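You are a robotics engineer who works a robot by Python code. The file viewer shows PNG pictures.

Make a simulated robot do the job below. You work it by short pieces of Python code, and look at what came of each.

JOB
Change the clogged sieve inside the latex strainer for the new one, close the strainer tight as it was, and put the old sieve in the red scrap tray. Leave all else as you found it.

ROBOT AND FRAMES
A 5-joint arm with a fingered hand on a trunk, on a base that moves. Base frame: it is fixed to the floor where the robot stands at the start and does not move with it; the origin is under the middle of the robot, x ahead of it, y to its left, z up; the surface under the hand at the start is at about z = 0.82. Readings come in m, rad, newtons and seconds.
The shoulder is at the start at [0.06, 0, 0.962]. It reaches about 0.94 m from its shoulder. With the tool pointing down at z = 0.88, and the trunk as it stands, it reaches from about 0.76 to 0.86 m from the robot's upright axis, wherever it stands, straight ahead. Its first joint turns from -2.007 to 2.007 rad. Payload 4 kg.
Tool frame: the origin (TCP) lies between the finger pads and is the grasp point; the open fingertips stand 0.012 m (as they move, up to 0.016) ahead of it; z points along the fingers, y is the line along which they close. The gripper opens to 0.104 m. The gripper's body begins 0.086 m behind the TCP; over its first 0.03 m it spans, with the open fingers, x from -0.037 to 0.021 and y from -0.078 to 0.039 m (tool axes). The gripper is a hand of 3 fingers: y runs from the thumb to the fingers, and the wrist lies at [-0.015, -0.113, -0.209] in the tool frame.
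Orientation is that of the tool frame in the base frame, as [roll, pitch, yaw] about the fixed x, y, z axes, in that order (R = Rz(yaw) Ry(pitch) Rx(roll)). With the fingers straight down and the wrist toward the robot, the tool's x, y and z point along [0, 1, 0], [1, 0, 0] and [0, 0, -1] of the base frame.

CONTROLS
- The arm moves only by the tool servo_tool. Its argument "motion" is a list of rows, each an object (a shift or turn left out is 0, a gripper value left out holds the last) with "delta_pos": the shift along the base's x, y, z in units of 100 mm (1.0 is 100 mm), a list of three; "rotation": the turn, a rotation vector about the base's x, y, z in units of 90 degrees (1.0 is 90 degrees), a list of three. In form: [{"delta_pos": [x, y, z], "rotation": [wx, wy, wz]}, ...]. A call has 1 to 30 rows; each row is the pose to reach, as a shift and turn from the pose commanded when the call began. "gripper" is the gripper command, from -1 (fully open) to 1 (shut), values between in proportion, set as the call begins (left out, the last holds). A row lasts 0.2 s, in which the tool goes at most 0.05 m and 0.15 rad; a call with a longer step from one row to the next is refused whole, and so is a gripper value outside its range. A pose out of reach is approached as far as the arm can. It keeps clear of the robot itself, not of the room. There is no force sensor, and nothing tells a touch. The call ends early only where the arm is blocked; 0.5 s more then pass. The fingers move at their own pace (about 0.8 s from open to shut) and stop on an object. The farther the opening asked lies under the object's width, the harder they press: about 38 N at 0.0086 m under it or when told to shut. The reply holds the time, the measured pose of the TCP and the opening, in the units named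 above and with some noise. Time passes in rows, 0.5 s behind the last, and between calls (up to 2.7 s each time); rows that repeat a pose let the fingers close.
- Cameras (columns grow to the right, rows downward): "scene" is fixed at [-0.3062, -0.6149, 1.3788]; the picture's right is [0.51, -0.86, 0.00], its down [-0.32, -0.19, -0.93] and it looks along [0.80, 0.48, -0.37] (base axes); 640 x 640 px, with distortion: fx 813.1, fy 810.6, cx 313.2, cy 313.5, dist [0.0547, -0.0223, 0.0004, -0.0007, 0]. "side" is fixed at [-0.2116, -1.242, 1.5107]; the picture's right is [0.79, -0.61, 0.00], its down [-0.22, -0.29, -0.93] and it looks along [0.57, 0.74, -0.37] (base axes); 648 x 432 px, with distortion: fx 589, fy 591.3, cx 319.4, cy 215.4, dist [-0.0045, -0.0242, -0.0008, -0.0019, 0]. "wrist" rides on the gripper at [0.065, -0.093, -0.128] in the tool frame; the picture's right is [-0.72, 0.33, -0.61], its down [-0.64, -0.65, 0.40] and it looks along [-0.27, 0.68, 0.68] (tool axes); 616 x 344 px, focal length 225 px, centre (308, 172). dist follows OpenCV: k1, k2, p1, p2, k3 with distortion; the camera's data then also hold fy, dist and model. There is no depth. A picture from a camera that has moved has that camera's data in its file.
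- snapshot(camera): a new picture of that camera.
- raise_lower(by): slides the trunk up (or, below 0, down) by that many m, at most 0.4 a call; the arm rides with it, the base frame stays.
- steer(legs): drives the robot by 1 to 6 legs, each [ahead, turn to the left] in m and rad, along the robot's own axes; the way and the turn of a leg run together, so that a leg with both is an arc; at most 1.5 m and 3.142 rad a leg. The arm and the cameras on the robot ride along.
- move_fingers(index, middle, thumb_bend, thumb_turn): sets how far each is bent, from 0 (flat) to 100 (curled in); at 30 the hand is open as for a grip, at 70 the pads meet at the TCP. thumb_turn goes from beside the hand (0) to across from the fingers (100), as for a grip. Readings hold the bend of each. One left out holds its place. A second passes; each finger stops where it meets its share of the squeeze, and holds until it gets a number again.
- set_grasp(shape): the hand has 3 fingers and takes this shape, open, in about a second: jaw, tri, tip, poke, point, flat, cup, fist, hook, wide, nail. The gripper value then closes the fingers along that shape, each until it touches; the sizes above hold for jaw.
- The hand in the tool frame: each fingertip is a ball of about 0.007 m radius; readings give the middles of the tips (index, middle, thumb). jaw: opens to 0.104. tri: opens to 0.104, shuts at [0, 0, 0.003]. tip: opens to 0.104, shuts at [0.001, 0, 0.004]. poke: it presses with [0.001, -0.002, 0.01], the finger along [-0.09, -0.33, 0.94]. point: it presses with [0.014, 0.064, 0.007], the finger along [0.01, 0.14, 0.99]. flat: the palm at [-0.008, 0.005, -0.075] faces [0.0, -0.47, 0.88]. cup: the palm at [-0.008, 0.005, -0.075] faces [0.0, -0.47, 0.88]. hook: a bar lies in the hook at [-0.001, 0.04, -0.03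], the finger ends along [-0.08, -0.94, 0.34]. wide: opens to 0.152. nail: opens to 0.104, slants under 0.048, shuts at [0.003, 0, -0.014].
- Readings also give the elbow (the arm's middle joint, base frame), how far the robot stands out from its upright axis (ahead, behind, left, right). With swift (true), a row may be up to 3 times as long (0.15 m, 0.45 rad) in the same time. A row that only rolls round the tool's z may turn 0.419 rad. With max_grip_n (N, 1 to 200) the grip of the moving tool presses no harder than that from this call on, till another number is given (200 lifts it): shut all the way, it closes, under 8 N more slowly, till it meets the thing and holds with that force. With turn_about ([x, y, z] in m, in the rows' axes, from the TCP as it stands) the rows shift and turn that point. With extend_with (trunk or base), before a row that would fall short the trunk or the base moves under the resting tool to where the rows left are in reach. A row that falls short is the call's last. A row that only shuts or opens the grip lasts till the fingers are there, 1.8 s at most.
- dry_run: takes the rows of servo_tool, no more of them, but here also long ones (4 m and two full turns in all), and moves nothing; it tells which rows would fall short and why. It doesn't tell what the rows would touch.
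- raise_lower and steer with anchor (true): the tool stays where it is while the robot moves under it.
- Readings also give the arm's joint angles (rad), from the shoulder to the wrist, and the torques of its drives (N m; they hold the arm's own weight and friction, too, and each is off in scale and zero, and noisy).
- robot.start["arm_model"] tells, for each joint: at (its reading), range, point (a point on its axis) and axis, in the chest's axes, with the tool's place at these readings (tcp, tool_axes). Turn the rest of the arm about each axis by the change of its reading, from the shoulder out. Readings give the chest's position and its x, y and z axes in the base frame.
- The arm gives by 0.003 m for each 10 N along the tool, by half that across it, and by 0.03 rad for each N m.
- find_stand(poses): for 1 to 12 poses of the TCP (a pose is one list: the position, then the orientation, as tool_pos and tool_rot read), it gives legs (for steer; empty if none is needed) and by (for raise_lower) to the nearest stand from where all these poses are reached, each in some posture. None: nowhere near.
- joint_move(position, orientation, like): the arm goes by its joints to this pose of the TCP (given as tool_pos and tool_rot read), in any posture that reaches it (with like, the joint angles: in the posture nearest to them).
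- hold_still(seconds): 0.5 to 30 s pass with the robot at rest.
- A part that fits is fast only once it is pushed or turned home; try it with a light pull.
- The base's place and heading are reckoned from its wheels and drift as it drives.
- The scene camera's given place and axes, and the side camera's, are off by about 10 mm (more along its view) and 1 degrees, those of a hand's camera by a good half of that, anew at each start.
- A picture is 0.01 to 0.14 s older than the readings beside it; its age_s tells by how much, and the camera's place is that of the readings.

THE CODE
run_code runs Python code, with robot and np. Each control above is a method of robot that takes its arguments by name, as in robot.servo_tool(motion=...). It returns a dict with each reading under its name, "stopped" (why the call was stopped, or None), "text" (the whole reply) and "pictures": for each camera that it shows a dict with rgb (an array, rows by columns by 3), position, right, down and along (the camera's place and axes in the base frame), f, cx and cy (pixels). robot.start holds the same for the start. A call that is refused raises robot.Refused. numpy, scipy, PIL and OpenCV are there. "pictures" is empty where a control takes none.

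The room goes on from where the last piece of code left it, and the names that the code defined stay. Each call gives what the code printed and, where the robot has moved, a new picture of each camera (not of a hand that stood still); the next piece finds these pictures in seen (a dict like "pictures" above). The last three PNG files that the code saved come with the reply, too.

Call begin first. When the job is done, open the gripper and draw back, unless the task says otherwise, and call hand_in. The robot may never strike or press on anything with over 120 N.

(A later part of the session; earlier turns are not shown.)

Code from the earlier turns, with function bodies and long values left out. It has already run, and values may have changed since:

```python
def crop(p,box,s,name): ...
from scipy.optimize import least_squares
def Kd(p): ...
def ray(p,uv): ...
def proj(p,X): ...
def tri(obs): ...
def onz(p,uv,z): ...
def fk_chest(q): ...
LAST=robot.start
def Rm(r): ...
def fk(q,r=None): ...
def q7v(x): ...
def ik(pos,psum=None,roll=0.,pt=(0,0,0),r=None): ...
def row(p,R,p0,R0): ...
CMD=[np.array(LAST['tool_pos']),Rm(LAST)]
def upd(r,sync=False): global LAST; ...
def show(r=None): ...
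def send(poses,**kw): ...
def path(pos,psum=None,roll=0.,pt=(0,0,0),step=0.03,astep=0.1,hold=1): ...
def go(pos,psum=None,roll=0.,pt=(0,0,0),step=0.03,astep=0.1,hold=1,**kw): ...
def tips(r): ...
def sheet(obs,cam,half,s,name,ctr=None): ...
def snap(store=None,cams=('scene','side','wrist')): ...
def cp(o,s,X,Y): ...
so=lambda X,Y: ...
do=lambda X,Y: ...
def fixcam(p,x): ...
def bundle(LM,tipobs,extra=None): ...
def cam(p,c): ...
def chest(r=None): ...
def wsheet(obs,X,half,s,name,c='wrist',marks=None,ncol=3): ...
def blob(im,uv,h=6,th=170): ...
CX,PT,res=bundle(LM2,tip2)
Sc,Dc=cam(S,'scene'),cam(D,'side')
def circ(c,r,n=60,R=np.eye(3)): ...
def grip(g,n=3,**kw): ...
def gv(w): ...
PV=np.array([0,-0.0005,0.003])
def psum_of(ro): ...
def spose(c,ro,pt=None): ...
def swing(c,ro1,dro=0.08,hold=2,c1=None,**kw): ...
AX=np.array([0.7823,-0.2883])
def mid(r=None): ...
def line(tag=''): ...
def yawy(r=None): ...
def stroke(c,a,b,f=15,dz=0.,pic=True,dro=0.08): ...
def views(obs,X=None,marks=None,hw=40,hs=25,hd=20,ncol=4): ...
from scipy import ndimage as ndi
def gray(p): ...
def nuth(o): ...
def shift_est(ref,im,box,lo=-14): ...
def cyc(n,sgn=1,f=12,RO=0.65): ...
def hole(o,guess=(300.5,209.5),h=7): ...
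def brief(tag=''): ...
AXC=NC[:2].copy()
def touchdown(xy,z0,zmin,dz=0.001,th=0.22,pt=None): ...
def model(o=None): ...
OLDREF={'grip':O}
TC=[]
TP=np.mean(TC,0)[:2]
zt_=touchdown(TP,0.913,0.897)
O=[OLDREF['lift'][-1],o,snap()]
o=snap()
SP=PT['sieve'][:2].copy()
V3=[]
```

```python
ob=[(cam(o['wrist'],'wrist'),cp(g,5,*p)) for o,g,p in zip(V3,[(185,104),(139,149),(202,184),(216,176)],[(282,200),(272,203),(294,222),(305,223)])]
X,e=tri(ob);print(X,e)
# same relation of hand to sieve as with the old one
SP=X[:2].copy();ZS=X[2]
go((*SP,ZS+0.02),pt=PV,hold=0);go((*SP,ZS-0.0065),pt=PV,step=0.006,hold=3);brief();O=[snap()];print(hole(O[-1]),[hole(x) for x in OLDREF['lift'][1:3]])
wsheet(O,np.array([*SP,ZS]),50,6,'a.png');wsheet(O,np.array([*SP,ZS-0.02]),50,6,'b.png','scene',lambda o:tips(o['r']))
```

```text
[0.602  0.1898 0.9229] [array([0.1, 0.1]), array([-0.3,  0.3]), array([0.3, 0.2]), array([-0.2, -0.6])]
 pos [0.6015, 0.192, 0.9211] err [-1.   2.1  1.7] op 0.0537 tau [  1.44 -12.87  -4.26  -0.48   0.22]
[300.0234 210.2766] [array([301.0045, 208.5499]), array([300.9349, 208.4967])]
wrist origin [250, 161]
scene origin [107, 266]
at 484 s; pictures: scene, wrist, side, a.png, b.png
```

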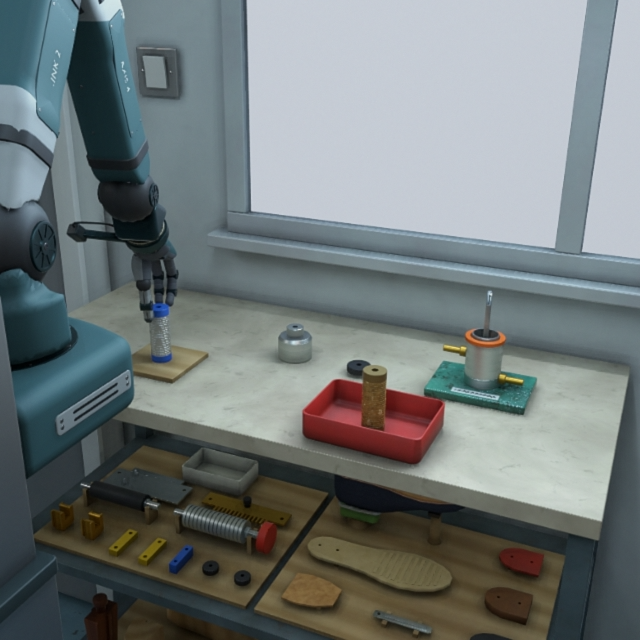

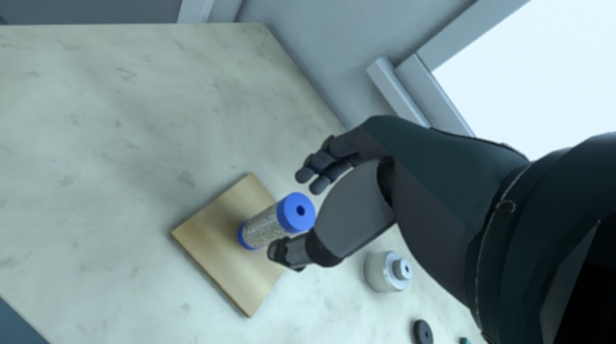

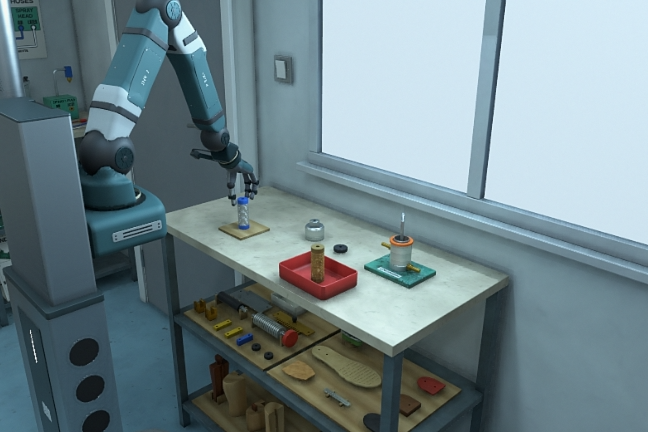

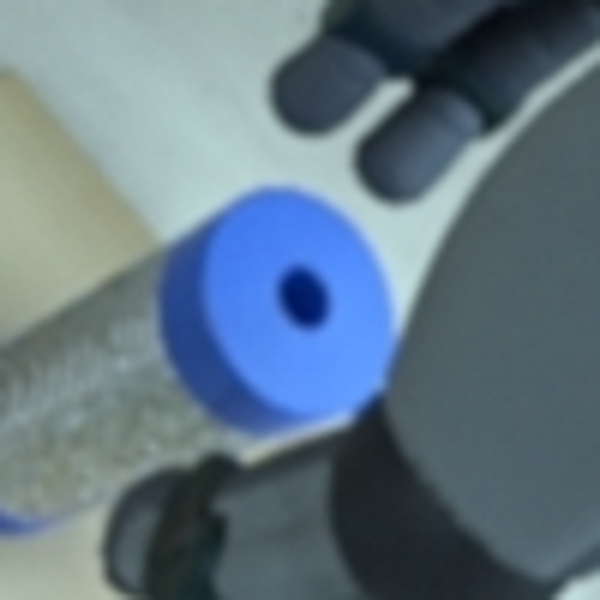

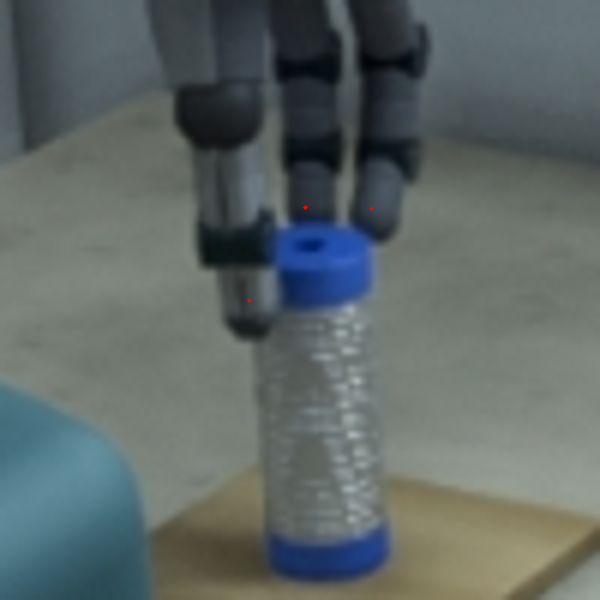

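```python
SP2=SP+[-0.001,-0.001]
go((*SP2,ZS-0.0075),pt=PV,hold=3);brief();O=[snap()];print(hole(O[-1]))
grip(gv(0.04),3);grip(1,7,max_grip_n=6);brief();snap(O);print(hole(O[-1]),LAST['fingertips'])
grip(1,3,max_grip_n=12);brief();snap(O);print(hole(O[-1]),LAST['fingertips'])
go((*SP2,ZS+0.02),pt=PV,step=0.004,hold=2);brief();snap(O);print(hole(O[-1]),LAST['fingertips'])
NEWREF={'grip':O}
crop(np.vstack([np.hstack([x['wrist']['rgb'][170:270,220:330] for x in O[:2]]),np.hstack([x['wrist']['rgb'][170:270,220:330] for x in O[2:]])]),(0,0,220,200),5,'a.png')
```

```text
pos [0.6011, 0.1904, 0.9191] err [-0.4  1.5  0.7] op 0.0537 tau [  1.63 -12.83  -3.8   -0.5    0.14]
[300.5391 208.1628]
 pos [0.6012, 0.1905, 0.9189] err [-0.3  1.6  0.5] op 0.0248 tau [  1.63 -13.07  -3.86  -0.59   0.18]
[298.9833 208.5819] [[0.0088, 0.0193, 0.0041], [-0.0091, 0.0192, 0.0037], [-0.0003, -0.0209, 0.0036]]
 pos [0.6012, 0.1905, 0.9189] err [-0.3  1.6  0.5] op 0.0244 tau [  1.36 -12.95  -3.94  -0.64   0.16]
[298.9956 207.9402] [[0.0088, 0.0193, 0.0041], [-0.0096, 0.0183, 0.0025], [-0.0001, -0.0192, 0.0027]]
 pos [0.6007, 0.1905, 0.946] err [-0.8  1.6  0.1] op 0.0229 tau [  1.56 -11.91  -4.74  -0.55   0.19]
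[298.8403 207.6662] [[0.0099, 0.0194, 0.0037], [-0.0076, 0.0187, 0.0046], [-0.0001, -0.0192, 0.0027]]
at 491 s; pictures: scene, wrist, side, a.png
```

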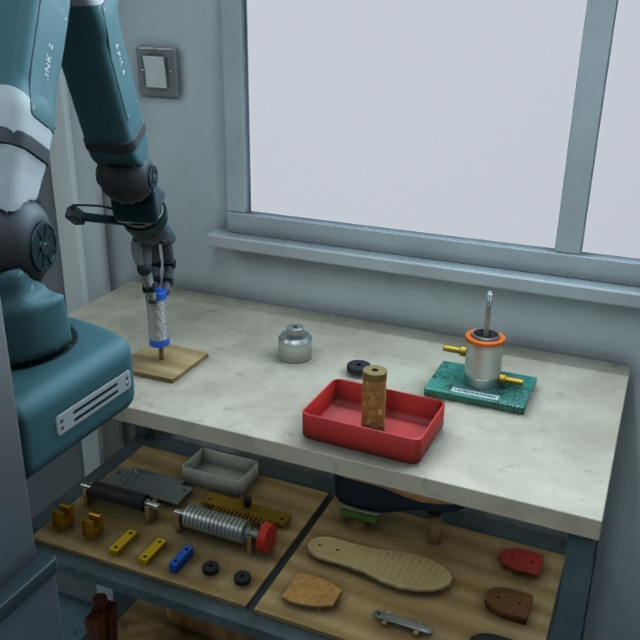

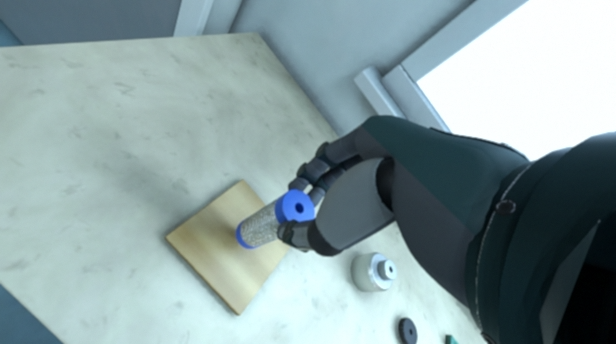

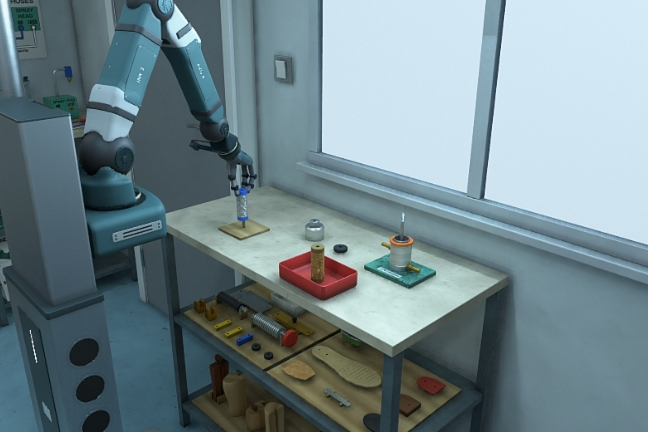

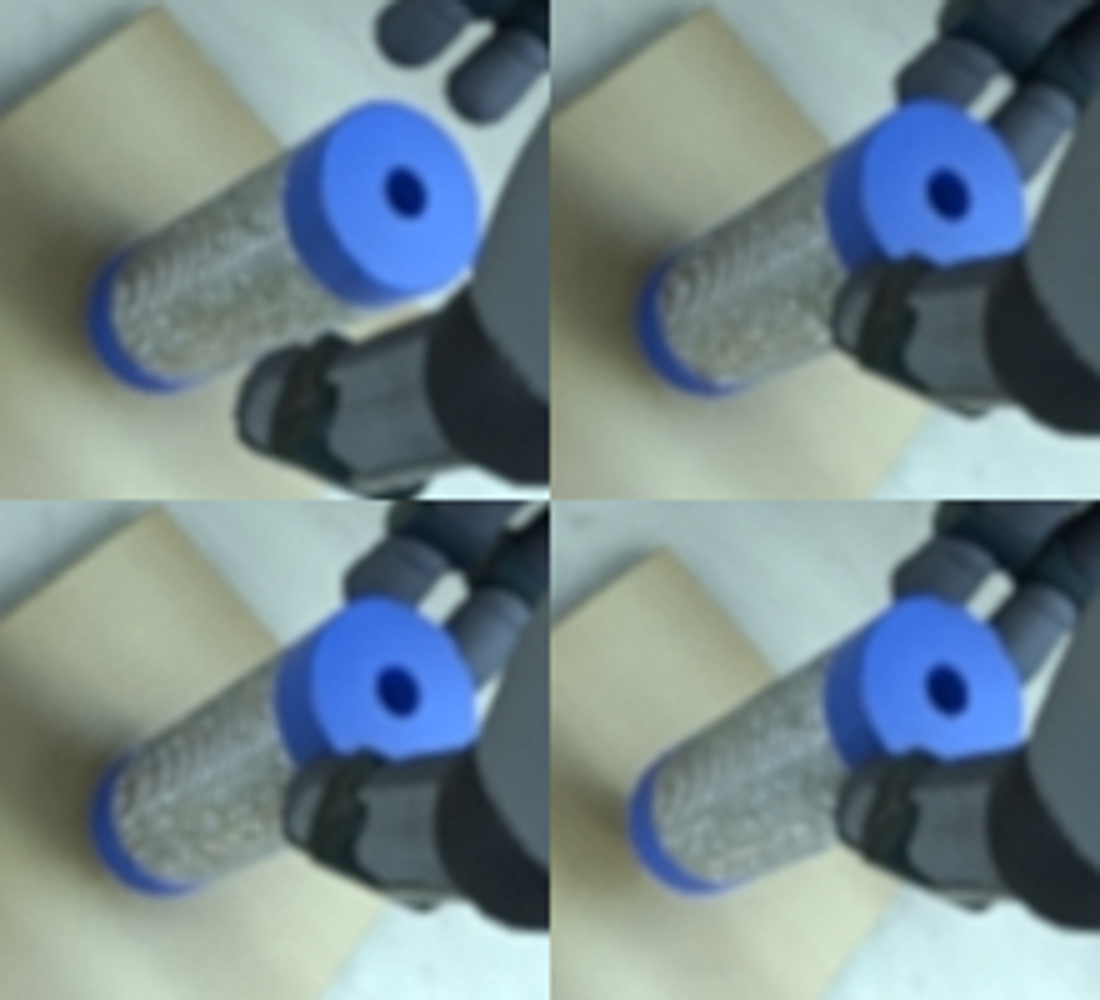

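```python
O=[]
for z in (ZS+0.05,ZS+0.08,ZS+0.11):
    go((*SP2,z),pt=PV,step=0.004,hold=2);brief();snap(O);print(hole(O[-1]),LAST['fingertips'])
wsheet(O,np.array([*SP,ZS]),75,3,'b.png','scene')
crop(np.hstack([x['wrist']['rgb'][170:270,220:330] for x in O]),(0,0,330,100),5,'a.png')
```

```text
pos [0.6, 0.1901, 0.977] err [-1.5  1.2  1.1] op 0.0223 tau [  1.49 -10.99  -5.28  -0.61   0.17]
[298.0884 207.7959] [[0.0087, 0.0196, 0.0046], [-0.0082, 0.0177, 0.0039], [0.0014, -0.0194, 0.0032]]
 pos [0.601, 0.19, 1.0069] err [-0.5  1.1  1. ] op 0.0223 tau [ 1.74 -9.78 -5.5  -0.51  0.16]
[298.1019 207.8031] [[0.0087, 0.0196, 0.0046], [-0.0082, 0.0177, 0.0039], [0.0014, -0.0194, 0.0032]]
 pos [0.5986, 0.1906, 1.0357] err [-2.9  1.7 -0.2] op 0.0223 tau [  1.77 -10.16  -6.21  -0.45   0.17]
[298.0991 207.8056] [[0.0087, 0.0196, 0.0046], [-0.0082, 0.0177, 0.0039], [0.0014, -0.0194, 0.0032]]
scene origin [81, 230]
scene origin [81, 230]
scene origin [81, 230]
at 497 s; pictures: scene, wrist, side, b.png, a.png
```

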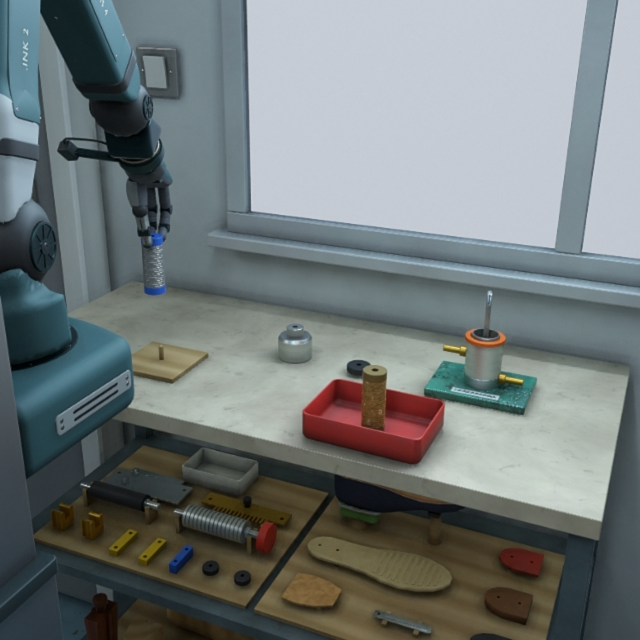

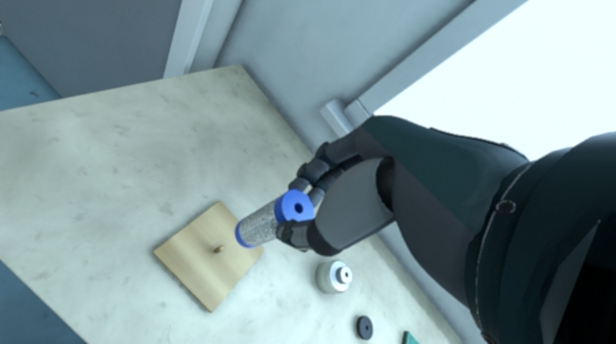

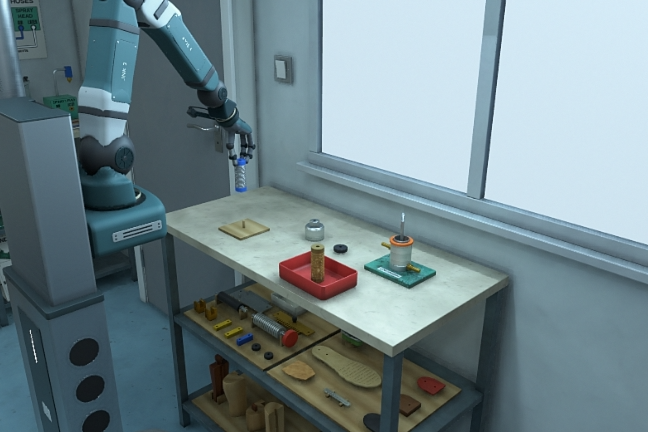

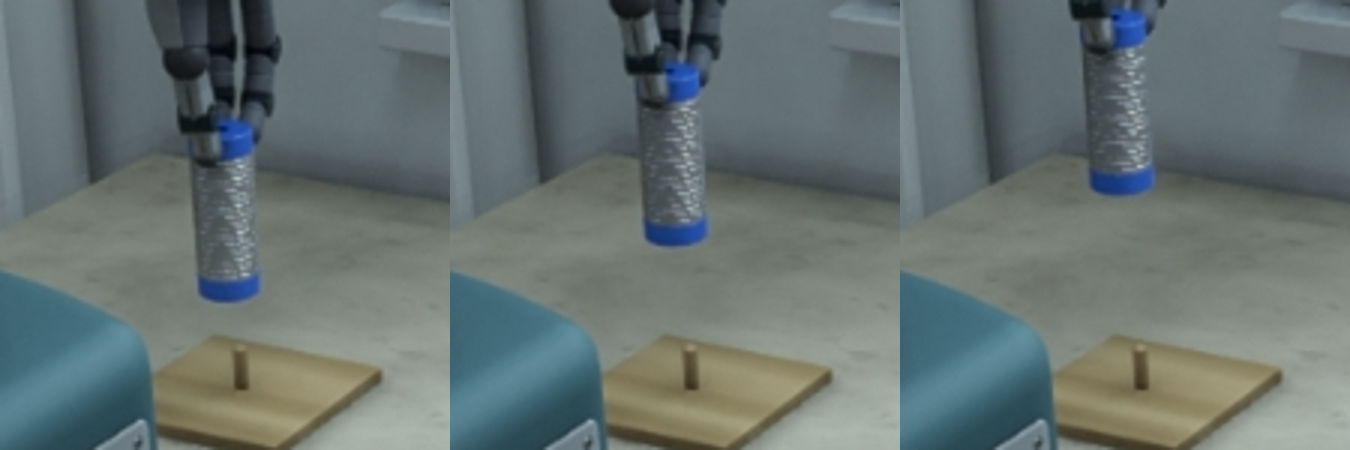

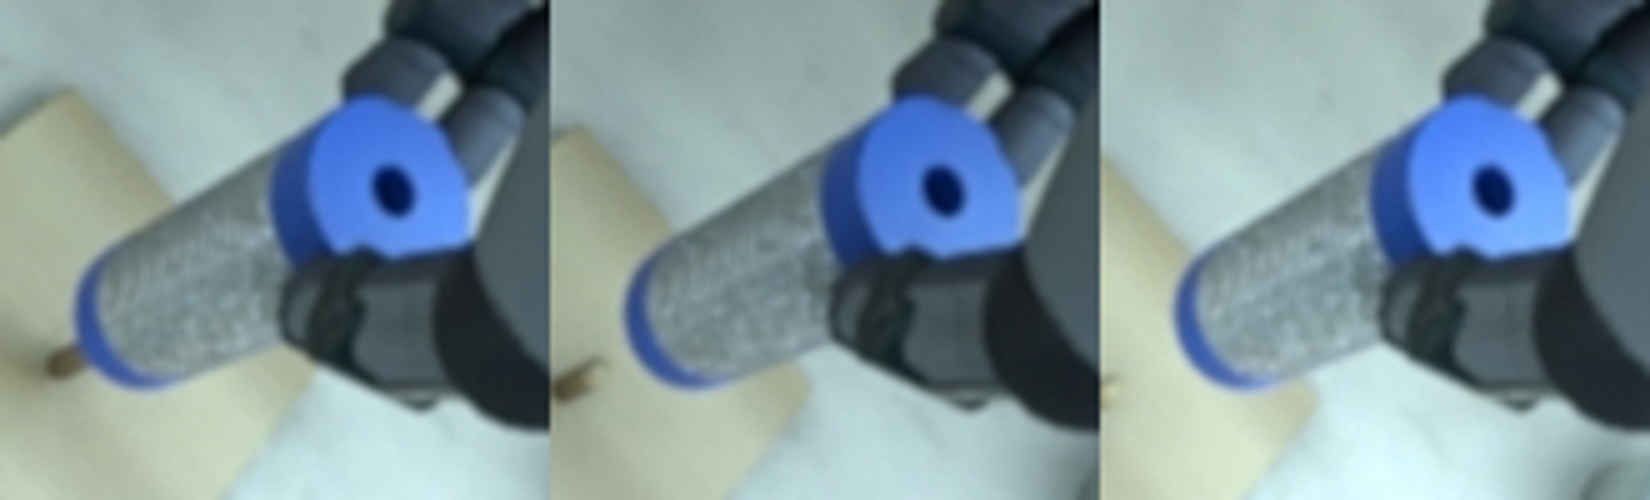

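```python
go((0.62,0.17,1.10),pt=PV,step=0.012,hold=0);go((0.72,-0.05,1.10),pt=PV,step=0.015,hold=0);go((*AXC,1.10),pt=PV,step=0.015,hold=1);go((*AXC,1.08),pt=PV,step=0.005,hold=3);brief();O=[snap()];print(hole(O[-1]),LAST['fingertips'])
B=[OLDREF['lift'][3],OLDREF['lift'][4],O[0]]
crop(np.hstack([x['wrist']['rgb'][170:280,200:330] for x in B]),(0,0,390,110),4,'a.png')
crop(np.hstack([x['scene']['rgb'][205:350,460:530] for x in B]),(0,0,210,145),7,'b.png')
crop(np.hstack([x['side']['rgb'][160:250,380:430] for x in B]),(0,0,150,90),10,'c.png')
```

```text
pos [0.7809, -0.2881, 1.0855] err [-1.5 -0.4  2.5] op 0.0227 tau [  1.88 -18.47  -7.55  -0.54   0.17]
[298.1495 207.84  ] [[0.0087, 0.0196, 0.0046], [-0.0082, 0.0177, 0.0039], [0.0002, -0.0194, 0.0032]]
at 508 s; pictures: scene, wrist, side, a.png, b.png, c.png
```

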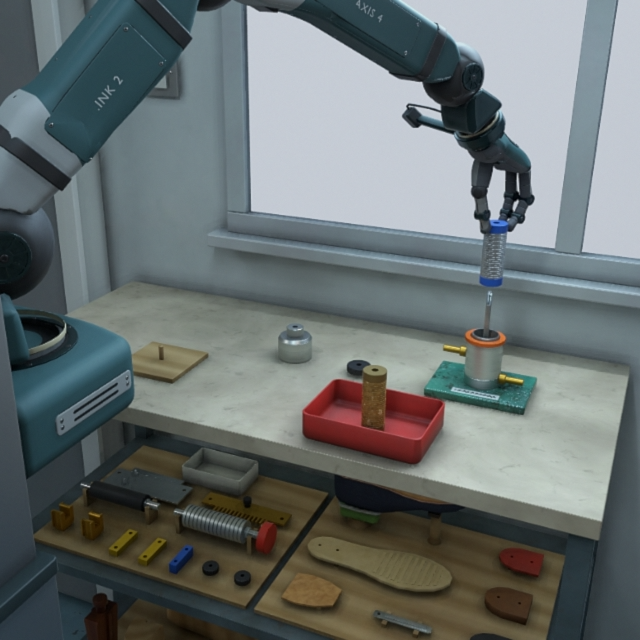

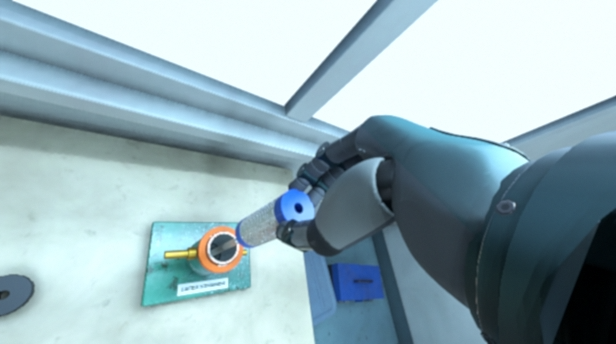

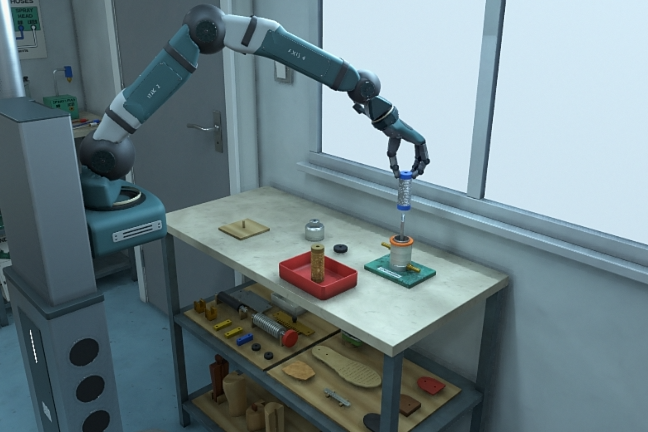

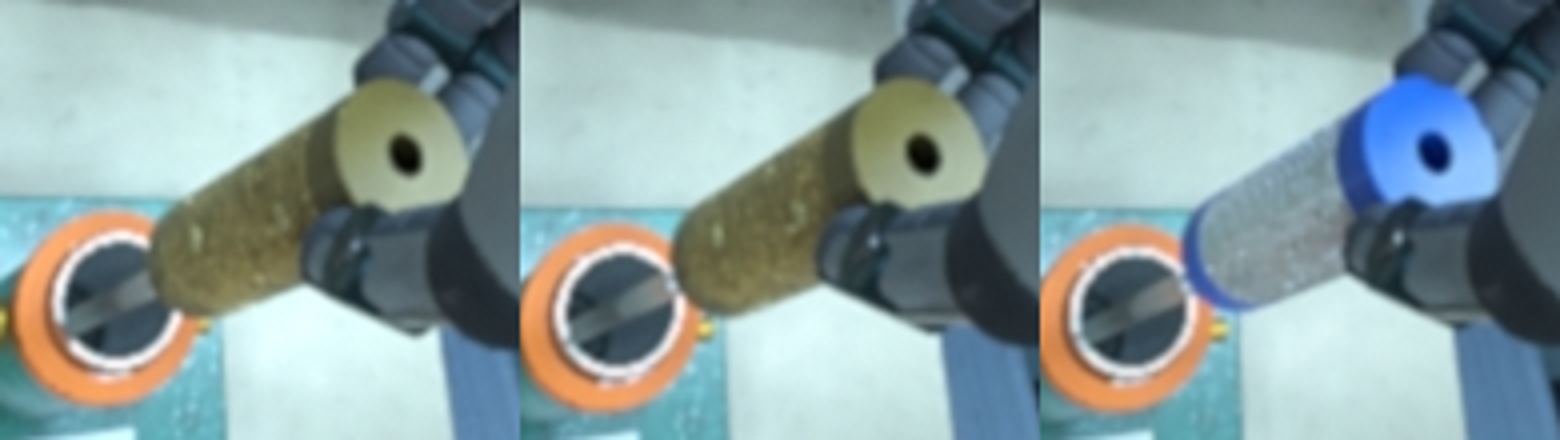

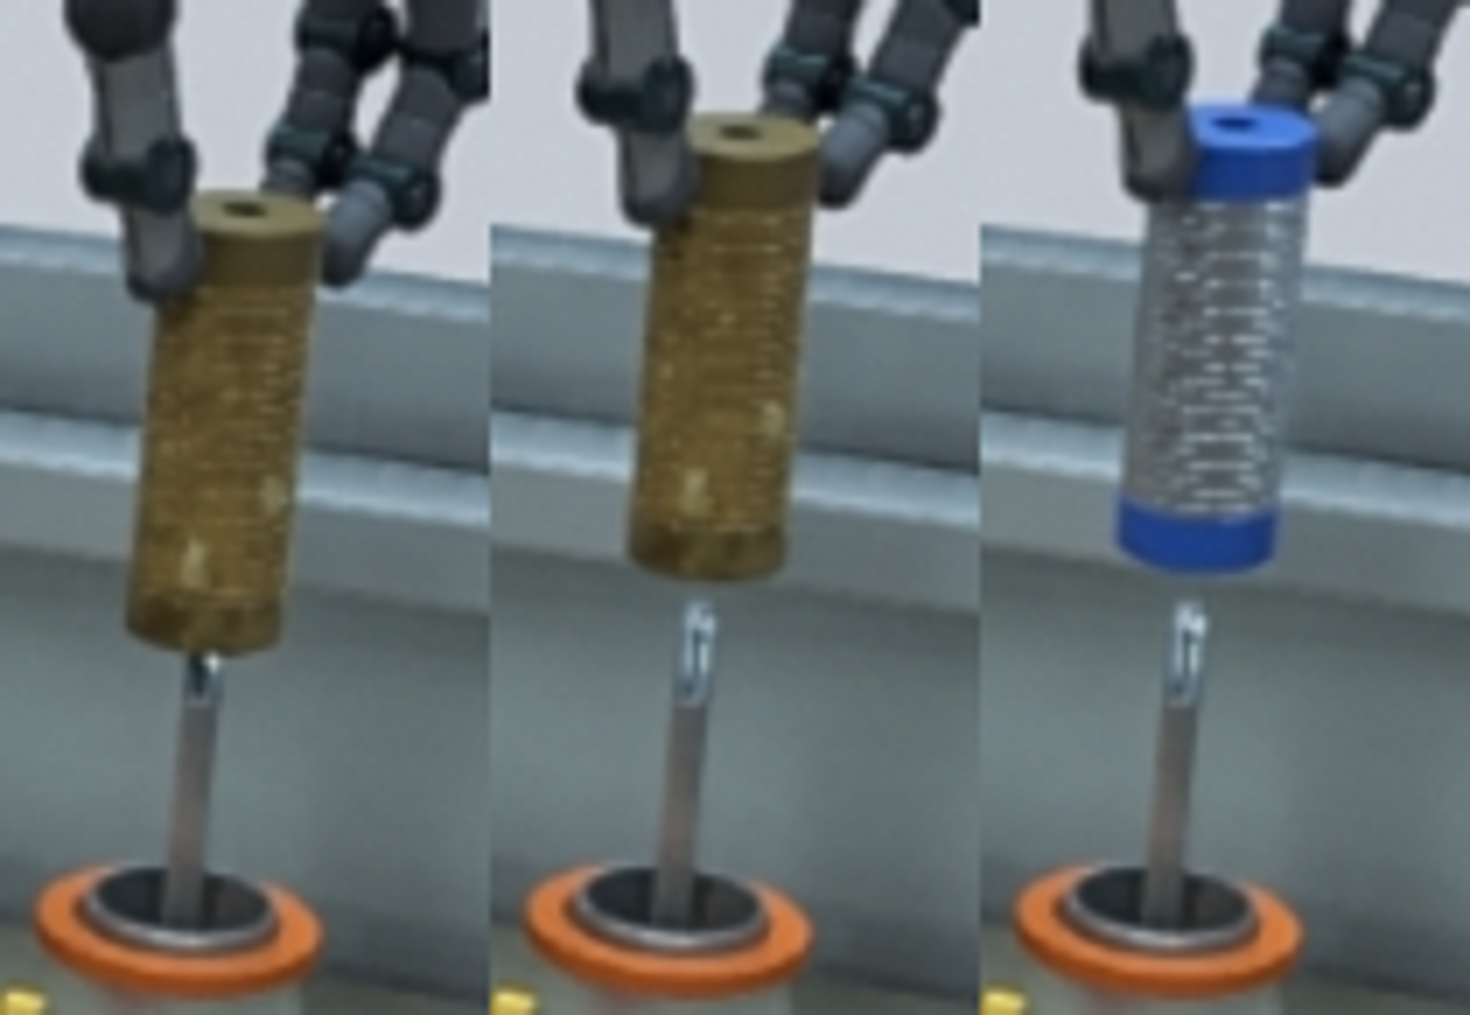

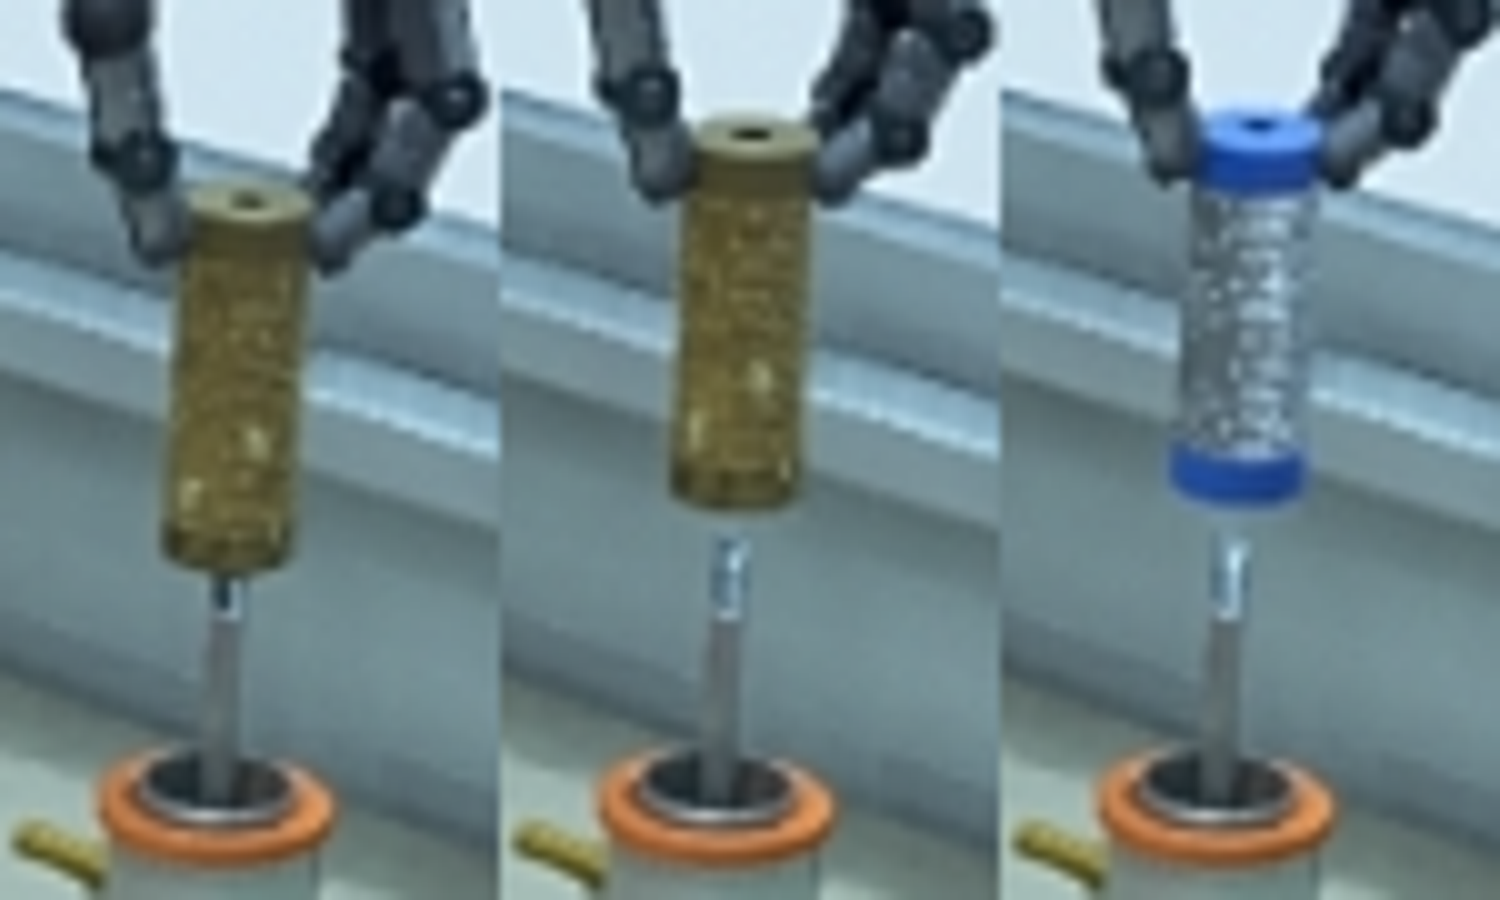

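```python
def chan(p,k):
    a=p['rgb'].astype(float)
    return {'blue':a[...,2]-a[...,0],'orange':a[...,0]-a[...,2],'dark':-a.mean(2),'light':a.mean(2)}[k]
def edge(ch,u,n,w=3.):
    s=np.arange(-w,w+.01,0.1);v=ndi.map_coordinates(ch,[u[1]+s*n[1],u[0]+s*n[0]],order=1)
    hi,lo=v[:6].mean(),v[-6:].mean()
    t=np.clip((v-lo)/(hi-lo+1e-9),0,1)
    return u+n*(-w+t.mean()*2*w),hi-lo
def sil(pc,c,r,h,side):
    d=np.array(c)-pc['position'];d[2]=0;L=np.linalg.norm(d);d/=L;l=np.array([d[1],-d[0],0])
    return np.array(c)+side*l*r*np.sqrt(1-(r/L)**2)-d*r*r/L+[0,0,h]
def lateral(o,cn,xy,zs,r,k,w=3.):
    # sideways offset (mm, to the picture's right) and radius of an upright cylinder from the axis xy
    pc=cam(o[cn],cn);ch=chan(o[cn],k);out=[]
    for z in zs:
        c=np.array([*xy,z]);e=[]
        for sd in (-1,1):
            X=sil(pc,c,r,0,sd);u,u2,u0=proj(pc,[X,X+[0,0,.001],c]);t=(u2-u)/np.linalg.norm(u2-u);n=np.array([t[1],-t[0]]);n*=np.sign(n@(u-u0))
            l=sil(pc,c,r,0,1)-sil(pc,c,r,0,-1);l/=np.linalg.norm(l)
            sc_=(proj(pc,X+l*.001)[0]-u)@n
            v=u
            for it in range(2): v,a=edge(ch,v,n,w)
            e.append(((v-u)@n)/sc_)
        out.append(((e[0]+e[1])/2,r*1000+(e[1]-e[0])/2))
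    return np.mean(out,0).round(2),l[:2]
def arcfit(o,cn,c,r,k,angs,w=2.5,freer=False,freez=False):
    pc=cam(o[cn],cn);ch=chan(o[cn],k);c=np.array(c,float);d=c-pc['position'];a0=np.arctan2(-d[1],-d[0]);t=a0+np.radians(angs)
    for it in range(3):
        f=lambda c,r,t:proj(pc,c+np.c_[r*np.cos(t),r*np.sin(t),0*t])
        U=f(c,r,t);T=f(c,r,t+.01)-U;N=np.c_[T[:,1],-T[:,0]];N/=np.linalg.norm(N,axis=1)[:,None];N*=np.sign(((U-proj(pc,c))*N).sum(1))[:,None]
        E=np.array([edge(ch,u,n,w)[0] for u,n in zip(U,N)])
        s=least_squares(lambda x:((f(c+[x[0]/1e3,x[1]/1e3,x[2]/1e3*freez],r+x[2]/1e3*freer,t)-E)*N).sum(1),np.zeros(3),loss='soft_l1',f_scale=0.3)
        c=c+[s.x[0]/1e3,s.x[1]/1e3,s.x[2]/1e3*freez];r+=s.x[2]/1e3*freer
    return c,r,s.fun.std()
def sieve_meas(o,verbose=True):
    zt=o['r']['tool_pos'][2]-0.003+0.0047;zb=zt-0.092
    res={}
    for cn in ('scene','side'):
        rod=lateral(o,cn,AX,[0.94,0.945,0.95],0.004,'orange',2.)
        gas=lateral(o,cn,AX,[0.908],0.03,'orange')
        b=lateral(o,cn,AX,[zb+0.003,zb+0.004,zb+0.005],0.016,'blue')
        res[cn]=b
        if verbose: print(cn,'rod',rod[0],'gasket',gas[0],'bottom',b[0],b[1])
    g=arcfit(o,'wrist',[*AX,0.908],0.03,'orange',np.arange(-120,121,8),freer=True)
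    b=arcfit(o,'wrist',[*AX,zb],0.016,'blue',np.arange(-70,71,7))
    pc=cam(o['wrist'],'wrist');tp=onz(pc,hole(o),zt)
    print('wrist gasket',((g[0][:2]-AX)*1e3).round(2),round(g[1],4),round(g[2],2),'bottom',((b[0][:2]-AX)*1e3).round(2),round(b[2],2),'top',((tp[:2]-AX)*1e3).round(2),zt,zb)
    def m(o): return np.vstack([circ(g[0],g[1],40),circ(b[0],b[1],40),circ(tp,0.016,40)])
    return m
m=sieve_meas(O[0])
wsheet(O,np.array([*AX,0.99]),60,8,'a.png',marks=m);wsheet(O,np.array([*AX,1.02]),60,8,'b.png','scene',marks=m)
```

```text
scene rod [-0.29  3.55] gasket [-0.15 29.38] bottom [-0.03 16.05] [ 0.2876 -0.9577]
side rod [-0.79  4.37] gasket [-0.48 29.78] bottom [ 0.11 16.81] [ 0.6926 -0.7213]
wrist gasket [-0.21  0.3 ] 0.0299 0.17 bottom [-0.13 -0.25] 0.73 top [-0.12  1.6 ] 1.0872 0.9952
wrist origin [188, 175]
scene origin [432, 206]
at 508 s; pictures: a.png, b.png
```

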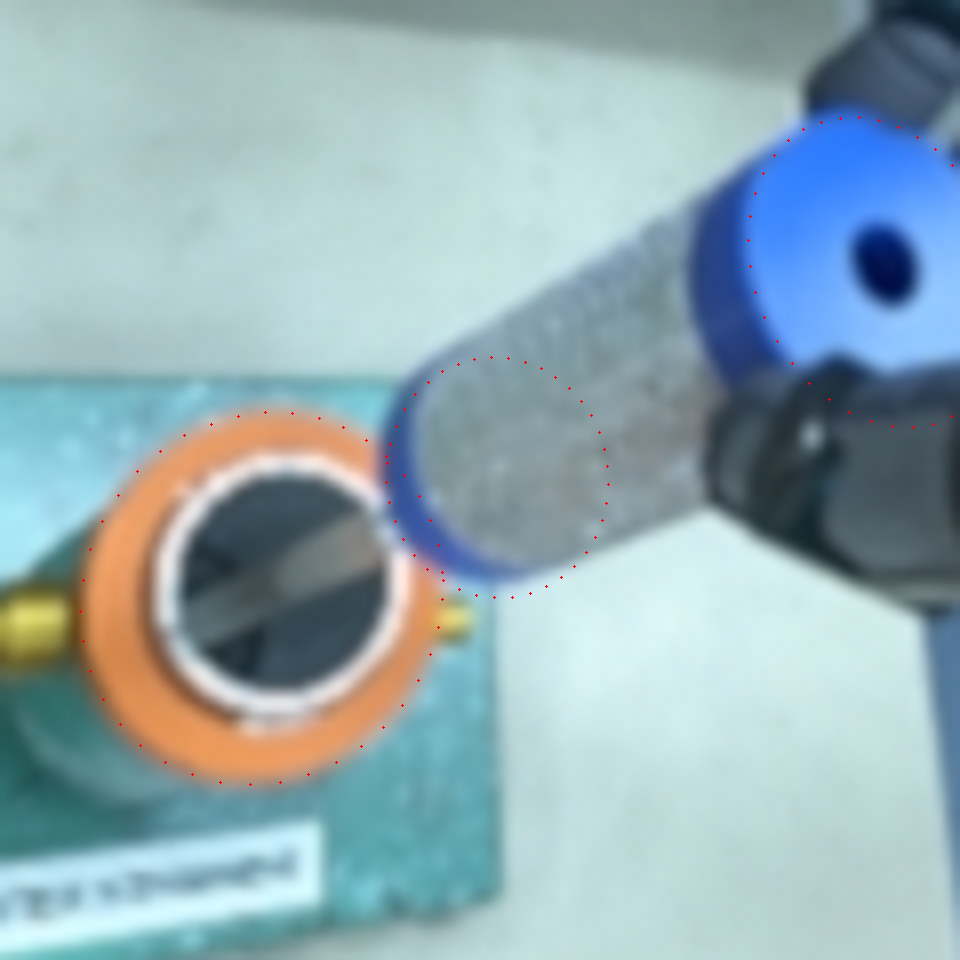

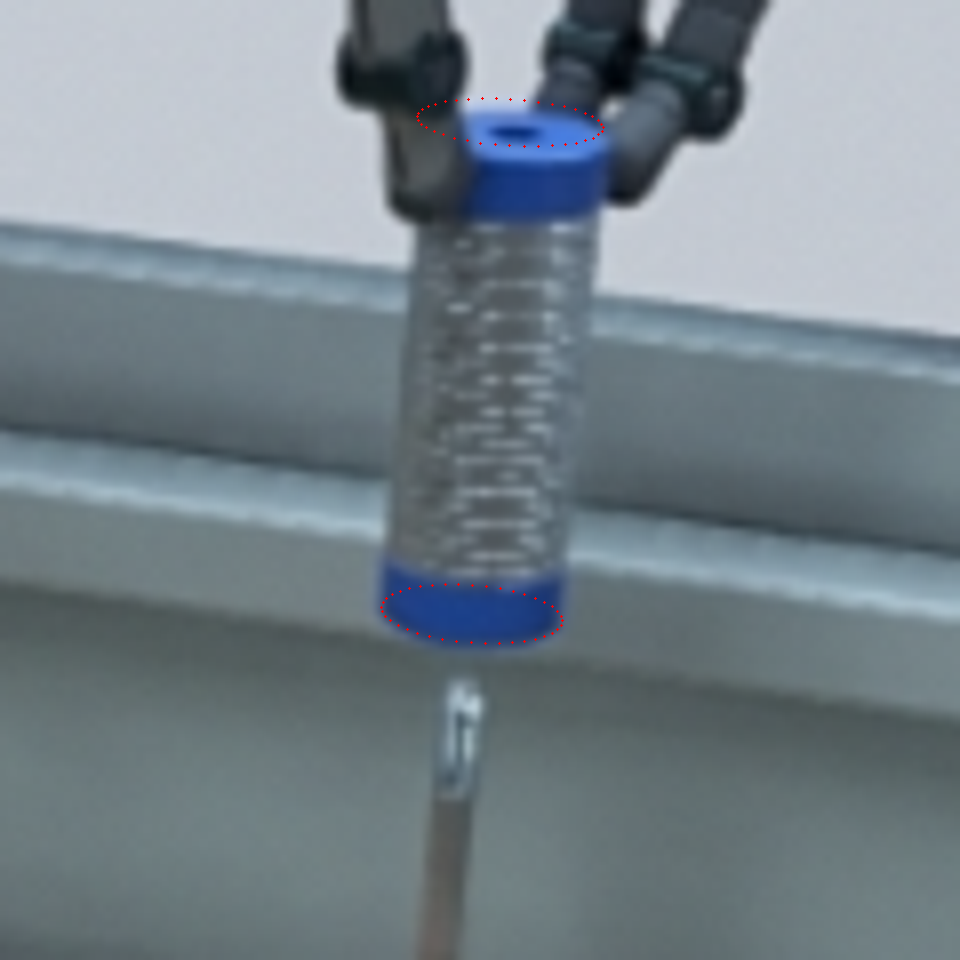

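```python
def chan(p,k):
    a=p['rgb'].astype(float)
    return {'blue':a[...,2]-a[...,0],'orange':a[...,0]-a[...,2],'dark':-a.mean(2),'light':a.mean(2),'nred':-a[...,0]}[k]
def sieve_meas(o,verbose=True):
    zt=o['r']['tool_pos'][2]-0.0008;zb=zt-0.090
    A=[];y=[]
    for cn,wt,off in (('scene',1,-0.2),('side',0.5,-0.6)):
        b=lateral(o,cn,AX,[zb+0.002,zb+0.003,zb+0.004],0.016,'blue');A.append(b[1]*wt);y.append((b[0][0]-off)*wt)
        print(cn,'bottom',b[0]-[off,0],end='; ')
    g=arcfit(o,'wrist',[*AX,0.908],0.03,'orange',np.arange(-110,111,8),freer=True)
    b=arcfit(o,'wrist',[*AX,zb],0.016,'nred',np.arange(-75,76,7),w=2.)
    pc=cam(o['wrist'],'wrist');tp=onz(pc,hole(o),zt)
    l=np.array([0.894,0.446]);A.append(l);y.append((b[0][:2]-g[0][:2])@l*1e3)
    d=np.linalg.lstsq(np.array(A),np.array(y),rcond=None)[0]
    print('wrist gasket',((g[0][:2]-AX)*1e3).round(2),round(g[2],2),'bottom',((b[0][:2]-AX)*1e3).round(2),round(b[2],2),'top',((tp[:2]-AX)*1e3).round(2),'zb',round(zb,4),'=> offset',d.round(2))
    def m(o): return np.vstack([circ(g[0],g[1],40),circ(b[0],b[1],40),circ(tp,0.016,40)])
    return m,d/1e3
m,d=sieve_meas(O[0])
XY=AXC-d
go((*XY,1.072),pt=PV,step=0.003,hold=3);brief();snap(O);m,d=sieve_meas(O[-1])
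wsheet(O[-1:],np.array([*AX,0.99]),60,8,'a.png',marks=m);wsheet(O[-1:],np.array([*AX,1.02]),60,8,'b.png','scene',marks=m)
```

```text
scene bottom [ 0.21 15.85]; side bottom [ 0.73 16.48]; wrist gasket [-0.29  0.38] 0.18 bottom [1.62 0.8 ] 0.18 top [ 0.98 -0.24] zb 0.9947 => offset [1.88 0.41]
 pos [0.7794, -0.288, 1.0753] err [-1.2  0.2  0.3] op 0.0227 tau [  1.34 -18.54  -8.32  -0.55   0.21]
scene bottom [ 0.09 15.92]; side bottom [-0.41 16.42]; wrist gasket [0.06 0.18] 0.16 bottom [-0.11 -0.59] 0.39 top [-0.44 -1.84] zb 0.9845 => offset [-0.49 -0.19]
wrist origin [191, 171]
scene origin [432, 206]
at 509 s; pictures: scene, wrist, side, a.png, b.png
```

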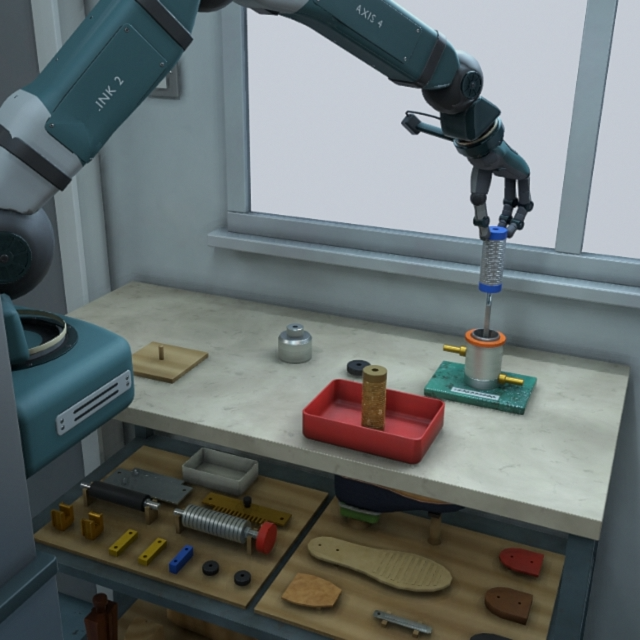

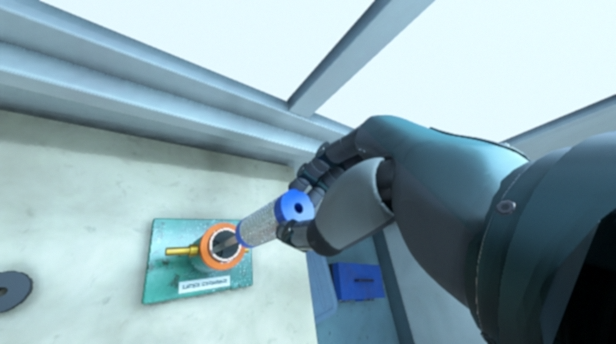

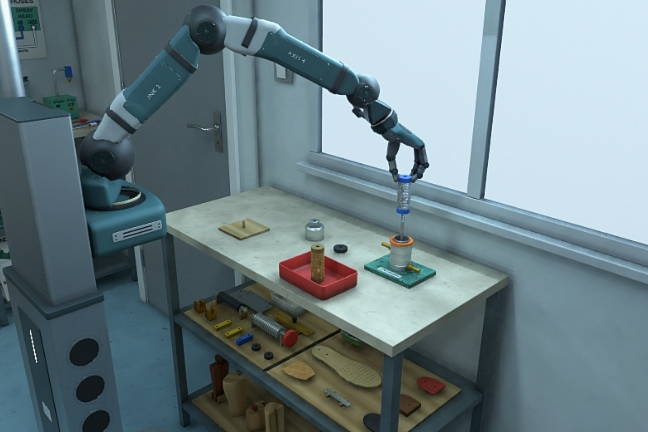

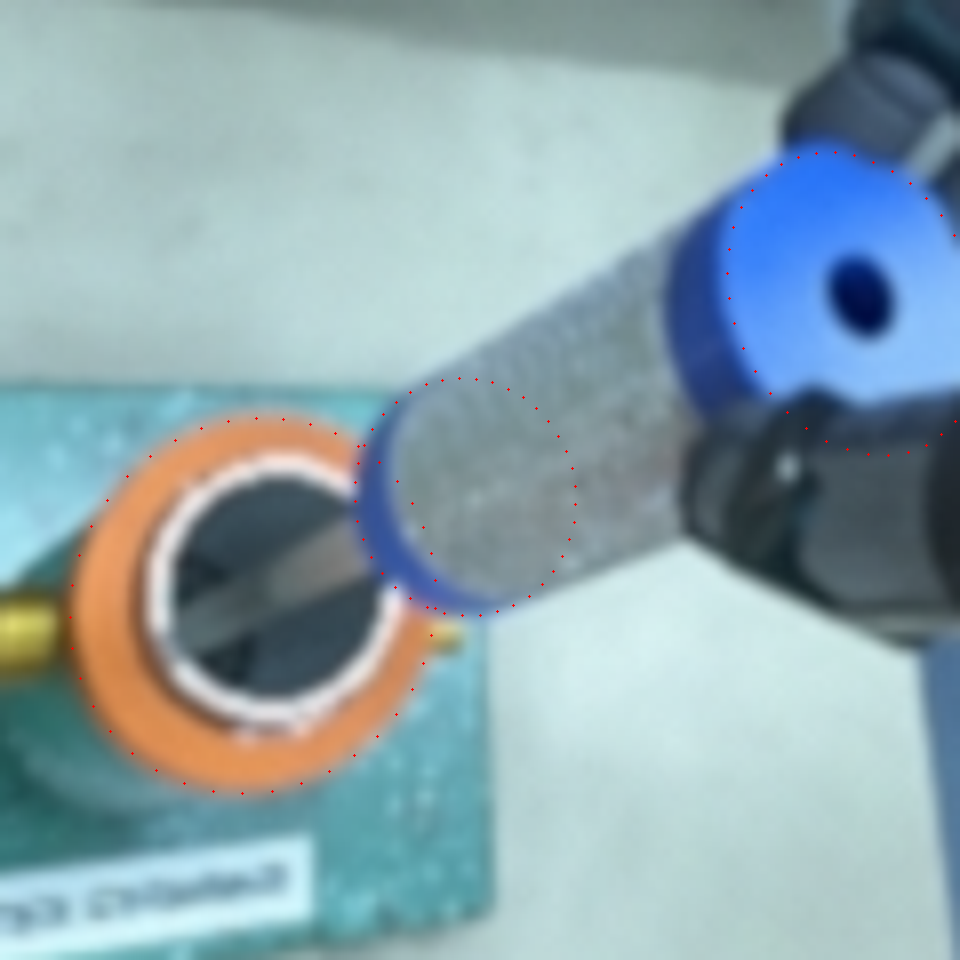

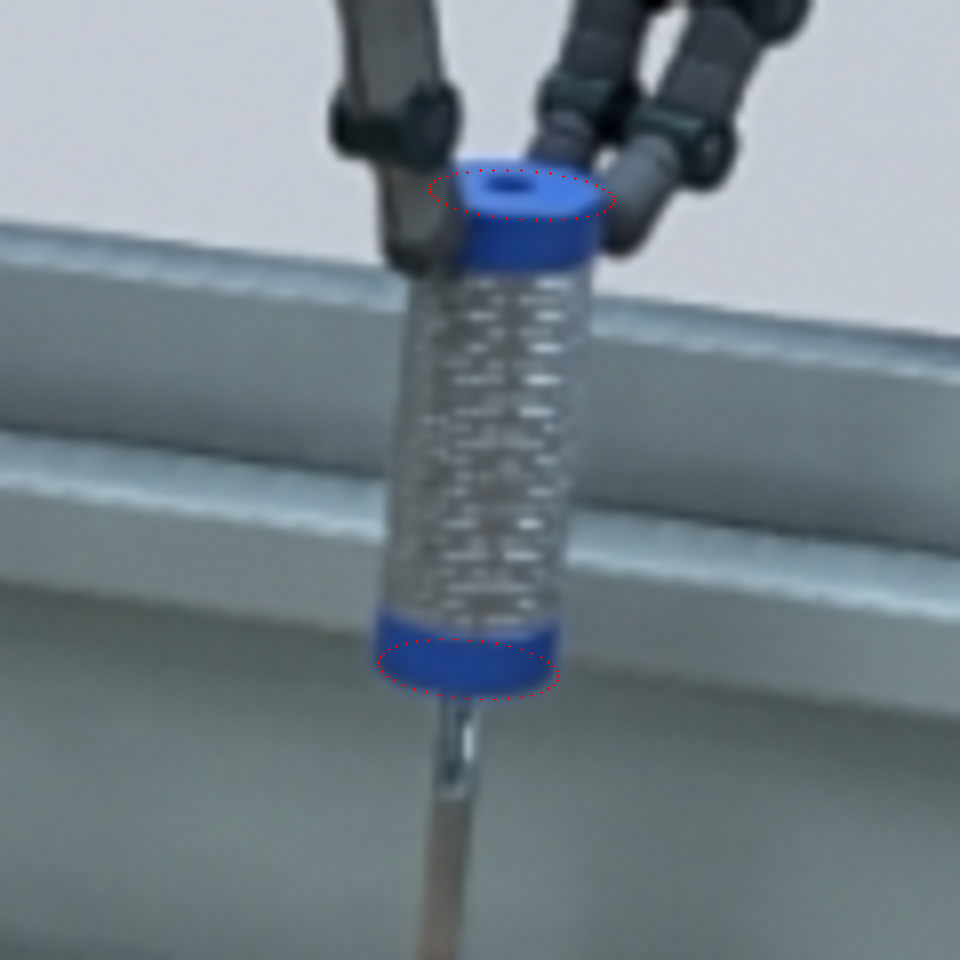

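```python
def descend(xy,zs,step=0.002,th=-0.25,px=0.8,cams=('wrist',),h0=None,guess=(300.5,209.5),xy1=None):
    xy=np.array(xy);xy1=xy if xy1 is None else np.array(xy1)
    for i,z in enumerate(zs):
        p=xy+(xy1-xy)*(i+1)/len(zs)
        go((*p,z),pt=PV,step=step,hold=1);o=snap(None,cams);h=hole(o,guess) if px else np.zeros(2)
        if h0 is None: h0=h
        brief('%.4f %s'%(z,h.round(1)))
        if LAST['stopped'] or (LAST['joint torques'][5]>th and LAST['tool_pos'][2]-CMD[0][2]>0.0015) or (px and np.linalg.norm(h-h0)>px): print('contact');return False
    return True
XY=XY+[0.0003,0.0001]
ok=descend(XY,np.arange(1.0705,1.058,-0.0015),guess=(298,208))
O=[snap()]
wsheet(O[-1:],np.array([*AX,0.99]),60,6,'a.png');wsheet(O[-1:],np.array([*AX,1.0]),60,6,'b.png','scene')
```

```text
1.0705 [298.1 207.9] pos [0.7803, -0.2874, 1.0745] err [-0.6  0.7  1. ] op 0.0227 tau [  1.27 -17.67  -7.96  -0.69   0.17]
1.0690 [298.1 207.9] pos [0.7809, -0.2881, 1.0724] err [ 0.  -0.   0.4] op 0.0227 tau [  1.78 -18.27  -7.88  -0.59   0.17]
1.0675 [298.1 207.9] pos [0.7808, -0.288, 1.0717] err [-0.1  0.1  1.2] op 0.0227 tau [  1.64 -18.35  -7.62  -0.63   0.15]
1.0660 [298.1 207.9] pos [0.7803, -0.2876, 1.0696] err [-0.6  0.5  0.6] op 0.0227 tau [  1.67 -18.89  -7.43  -0.68   0.25]
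1.0645 [298.1 207.9] pos [0.7808, -0.2869, 1.0691] err [-0.1  1.2  1.6] op 0.0227 tau [  1.33 -18.11  -7.41  -0.59   0.18]
1.0630 [298.1 207.9] pos [0.7815, -0.2876, 1.0667] err [0.6 0.5 0.7] op 0.0227 tau [  1.47 -18.03  -8.47  -0.6    0.09]
1.0615 [298.1 207.9] pos [0.7797, -0.2872, 1.0657] err [-1.2  0.9  1.2] op 0.0227 tau [  1.66 -18.47  -7.69  -0.55   0.16]
1.0600 [298.1 207.9] pos [0.7806, -0.2865, 1.0656] err [-0.3  1.6  2.6] op 0.0227 tau [  1.85 -18.05  -7.19  -0.63   0.18]
1.0585 [298.3 207.9] pos [0.7789, -0.2868, 1.0634] err [-2.   1.3  1.9] op 0.0227 tau [  1.62 -18.67  -7.87  -0.5    0.17]
wrist origin [198, 169]
scene origin [431, 219]
at 514 s; pictures: scene, wrist, side, a.png, b.png
```

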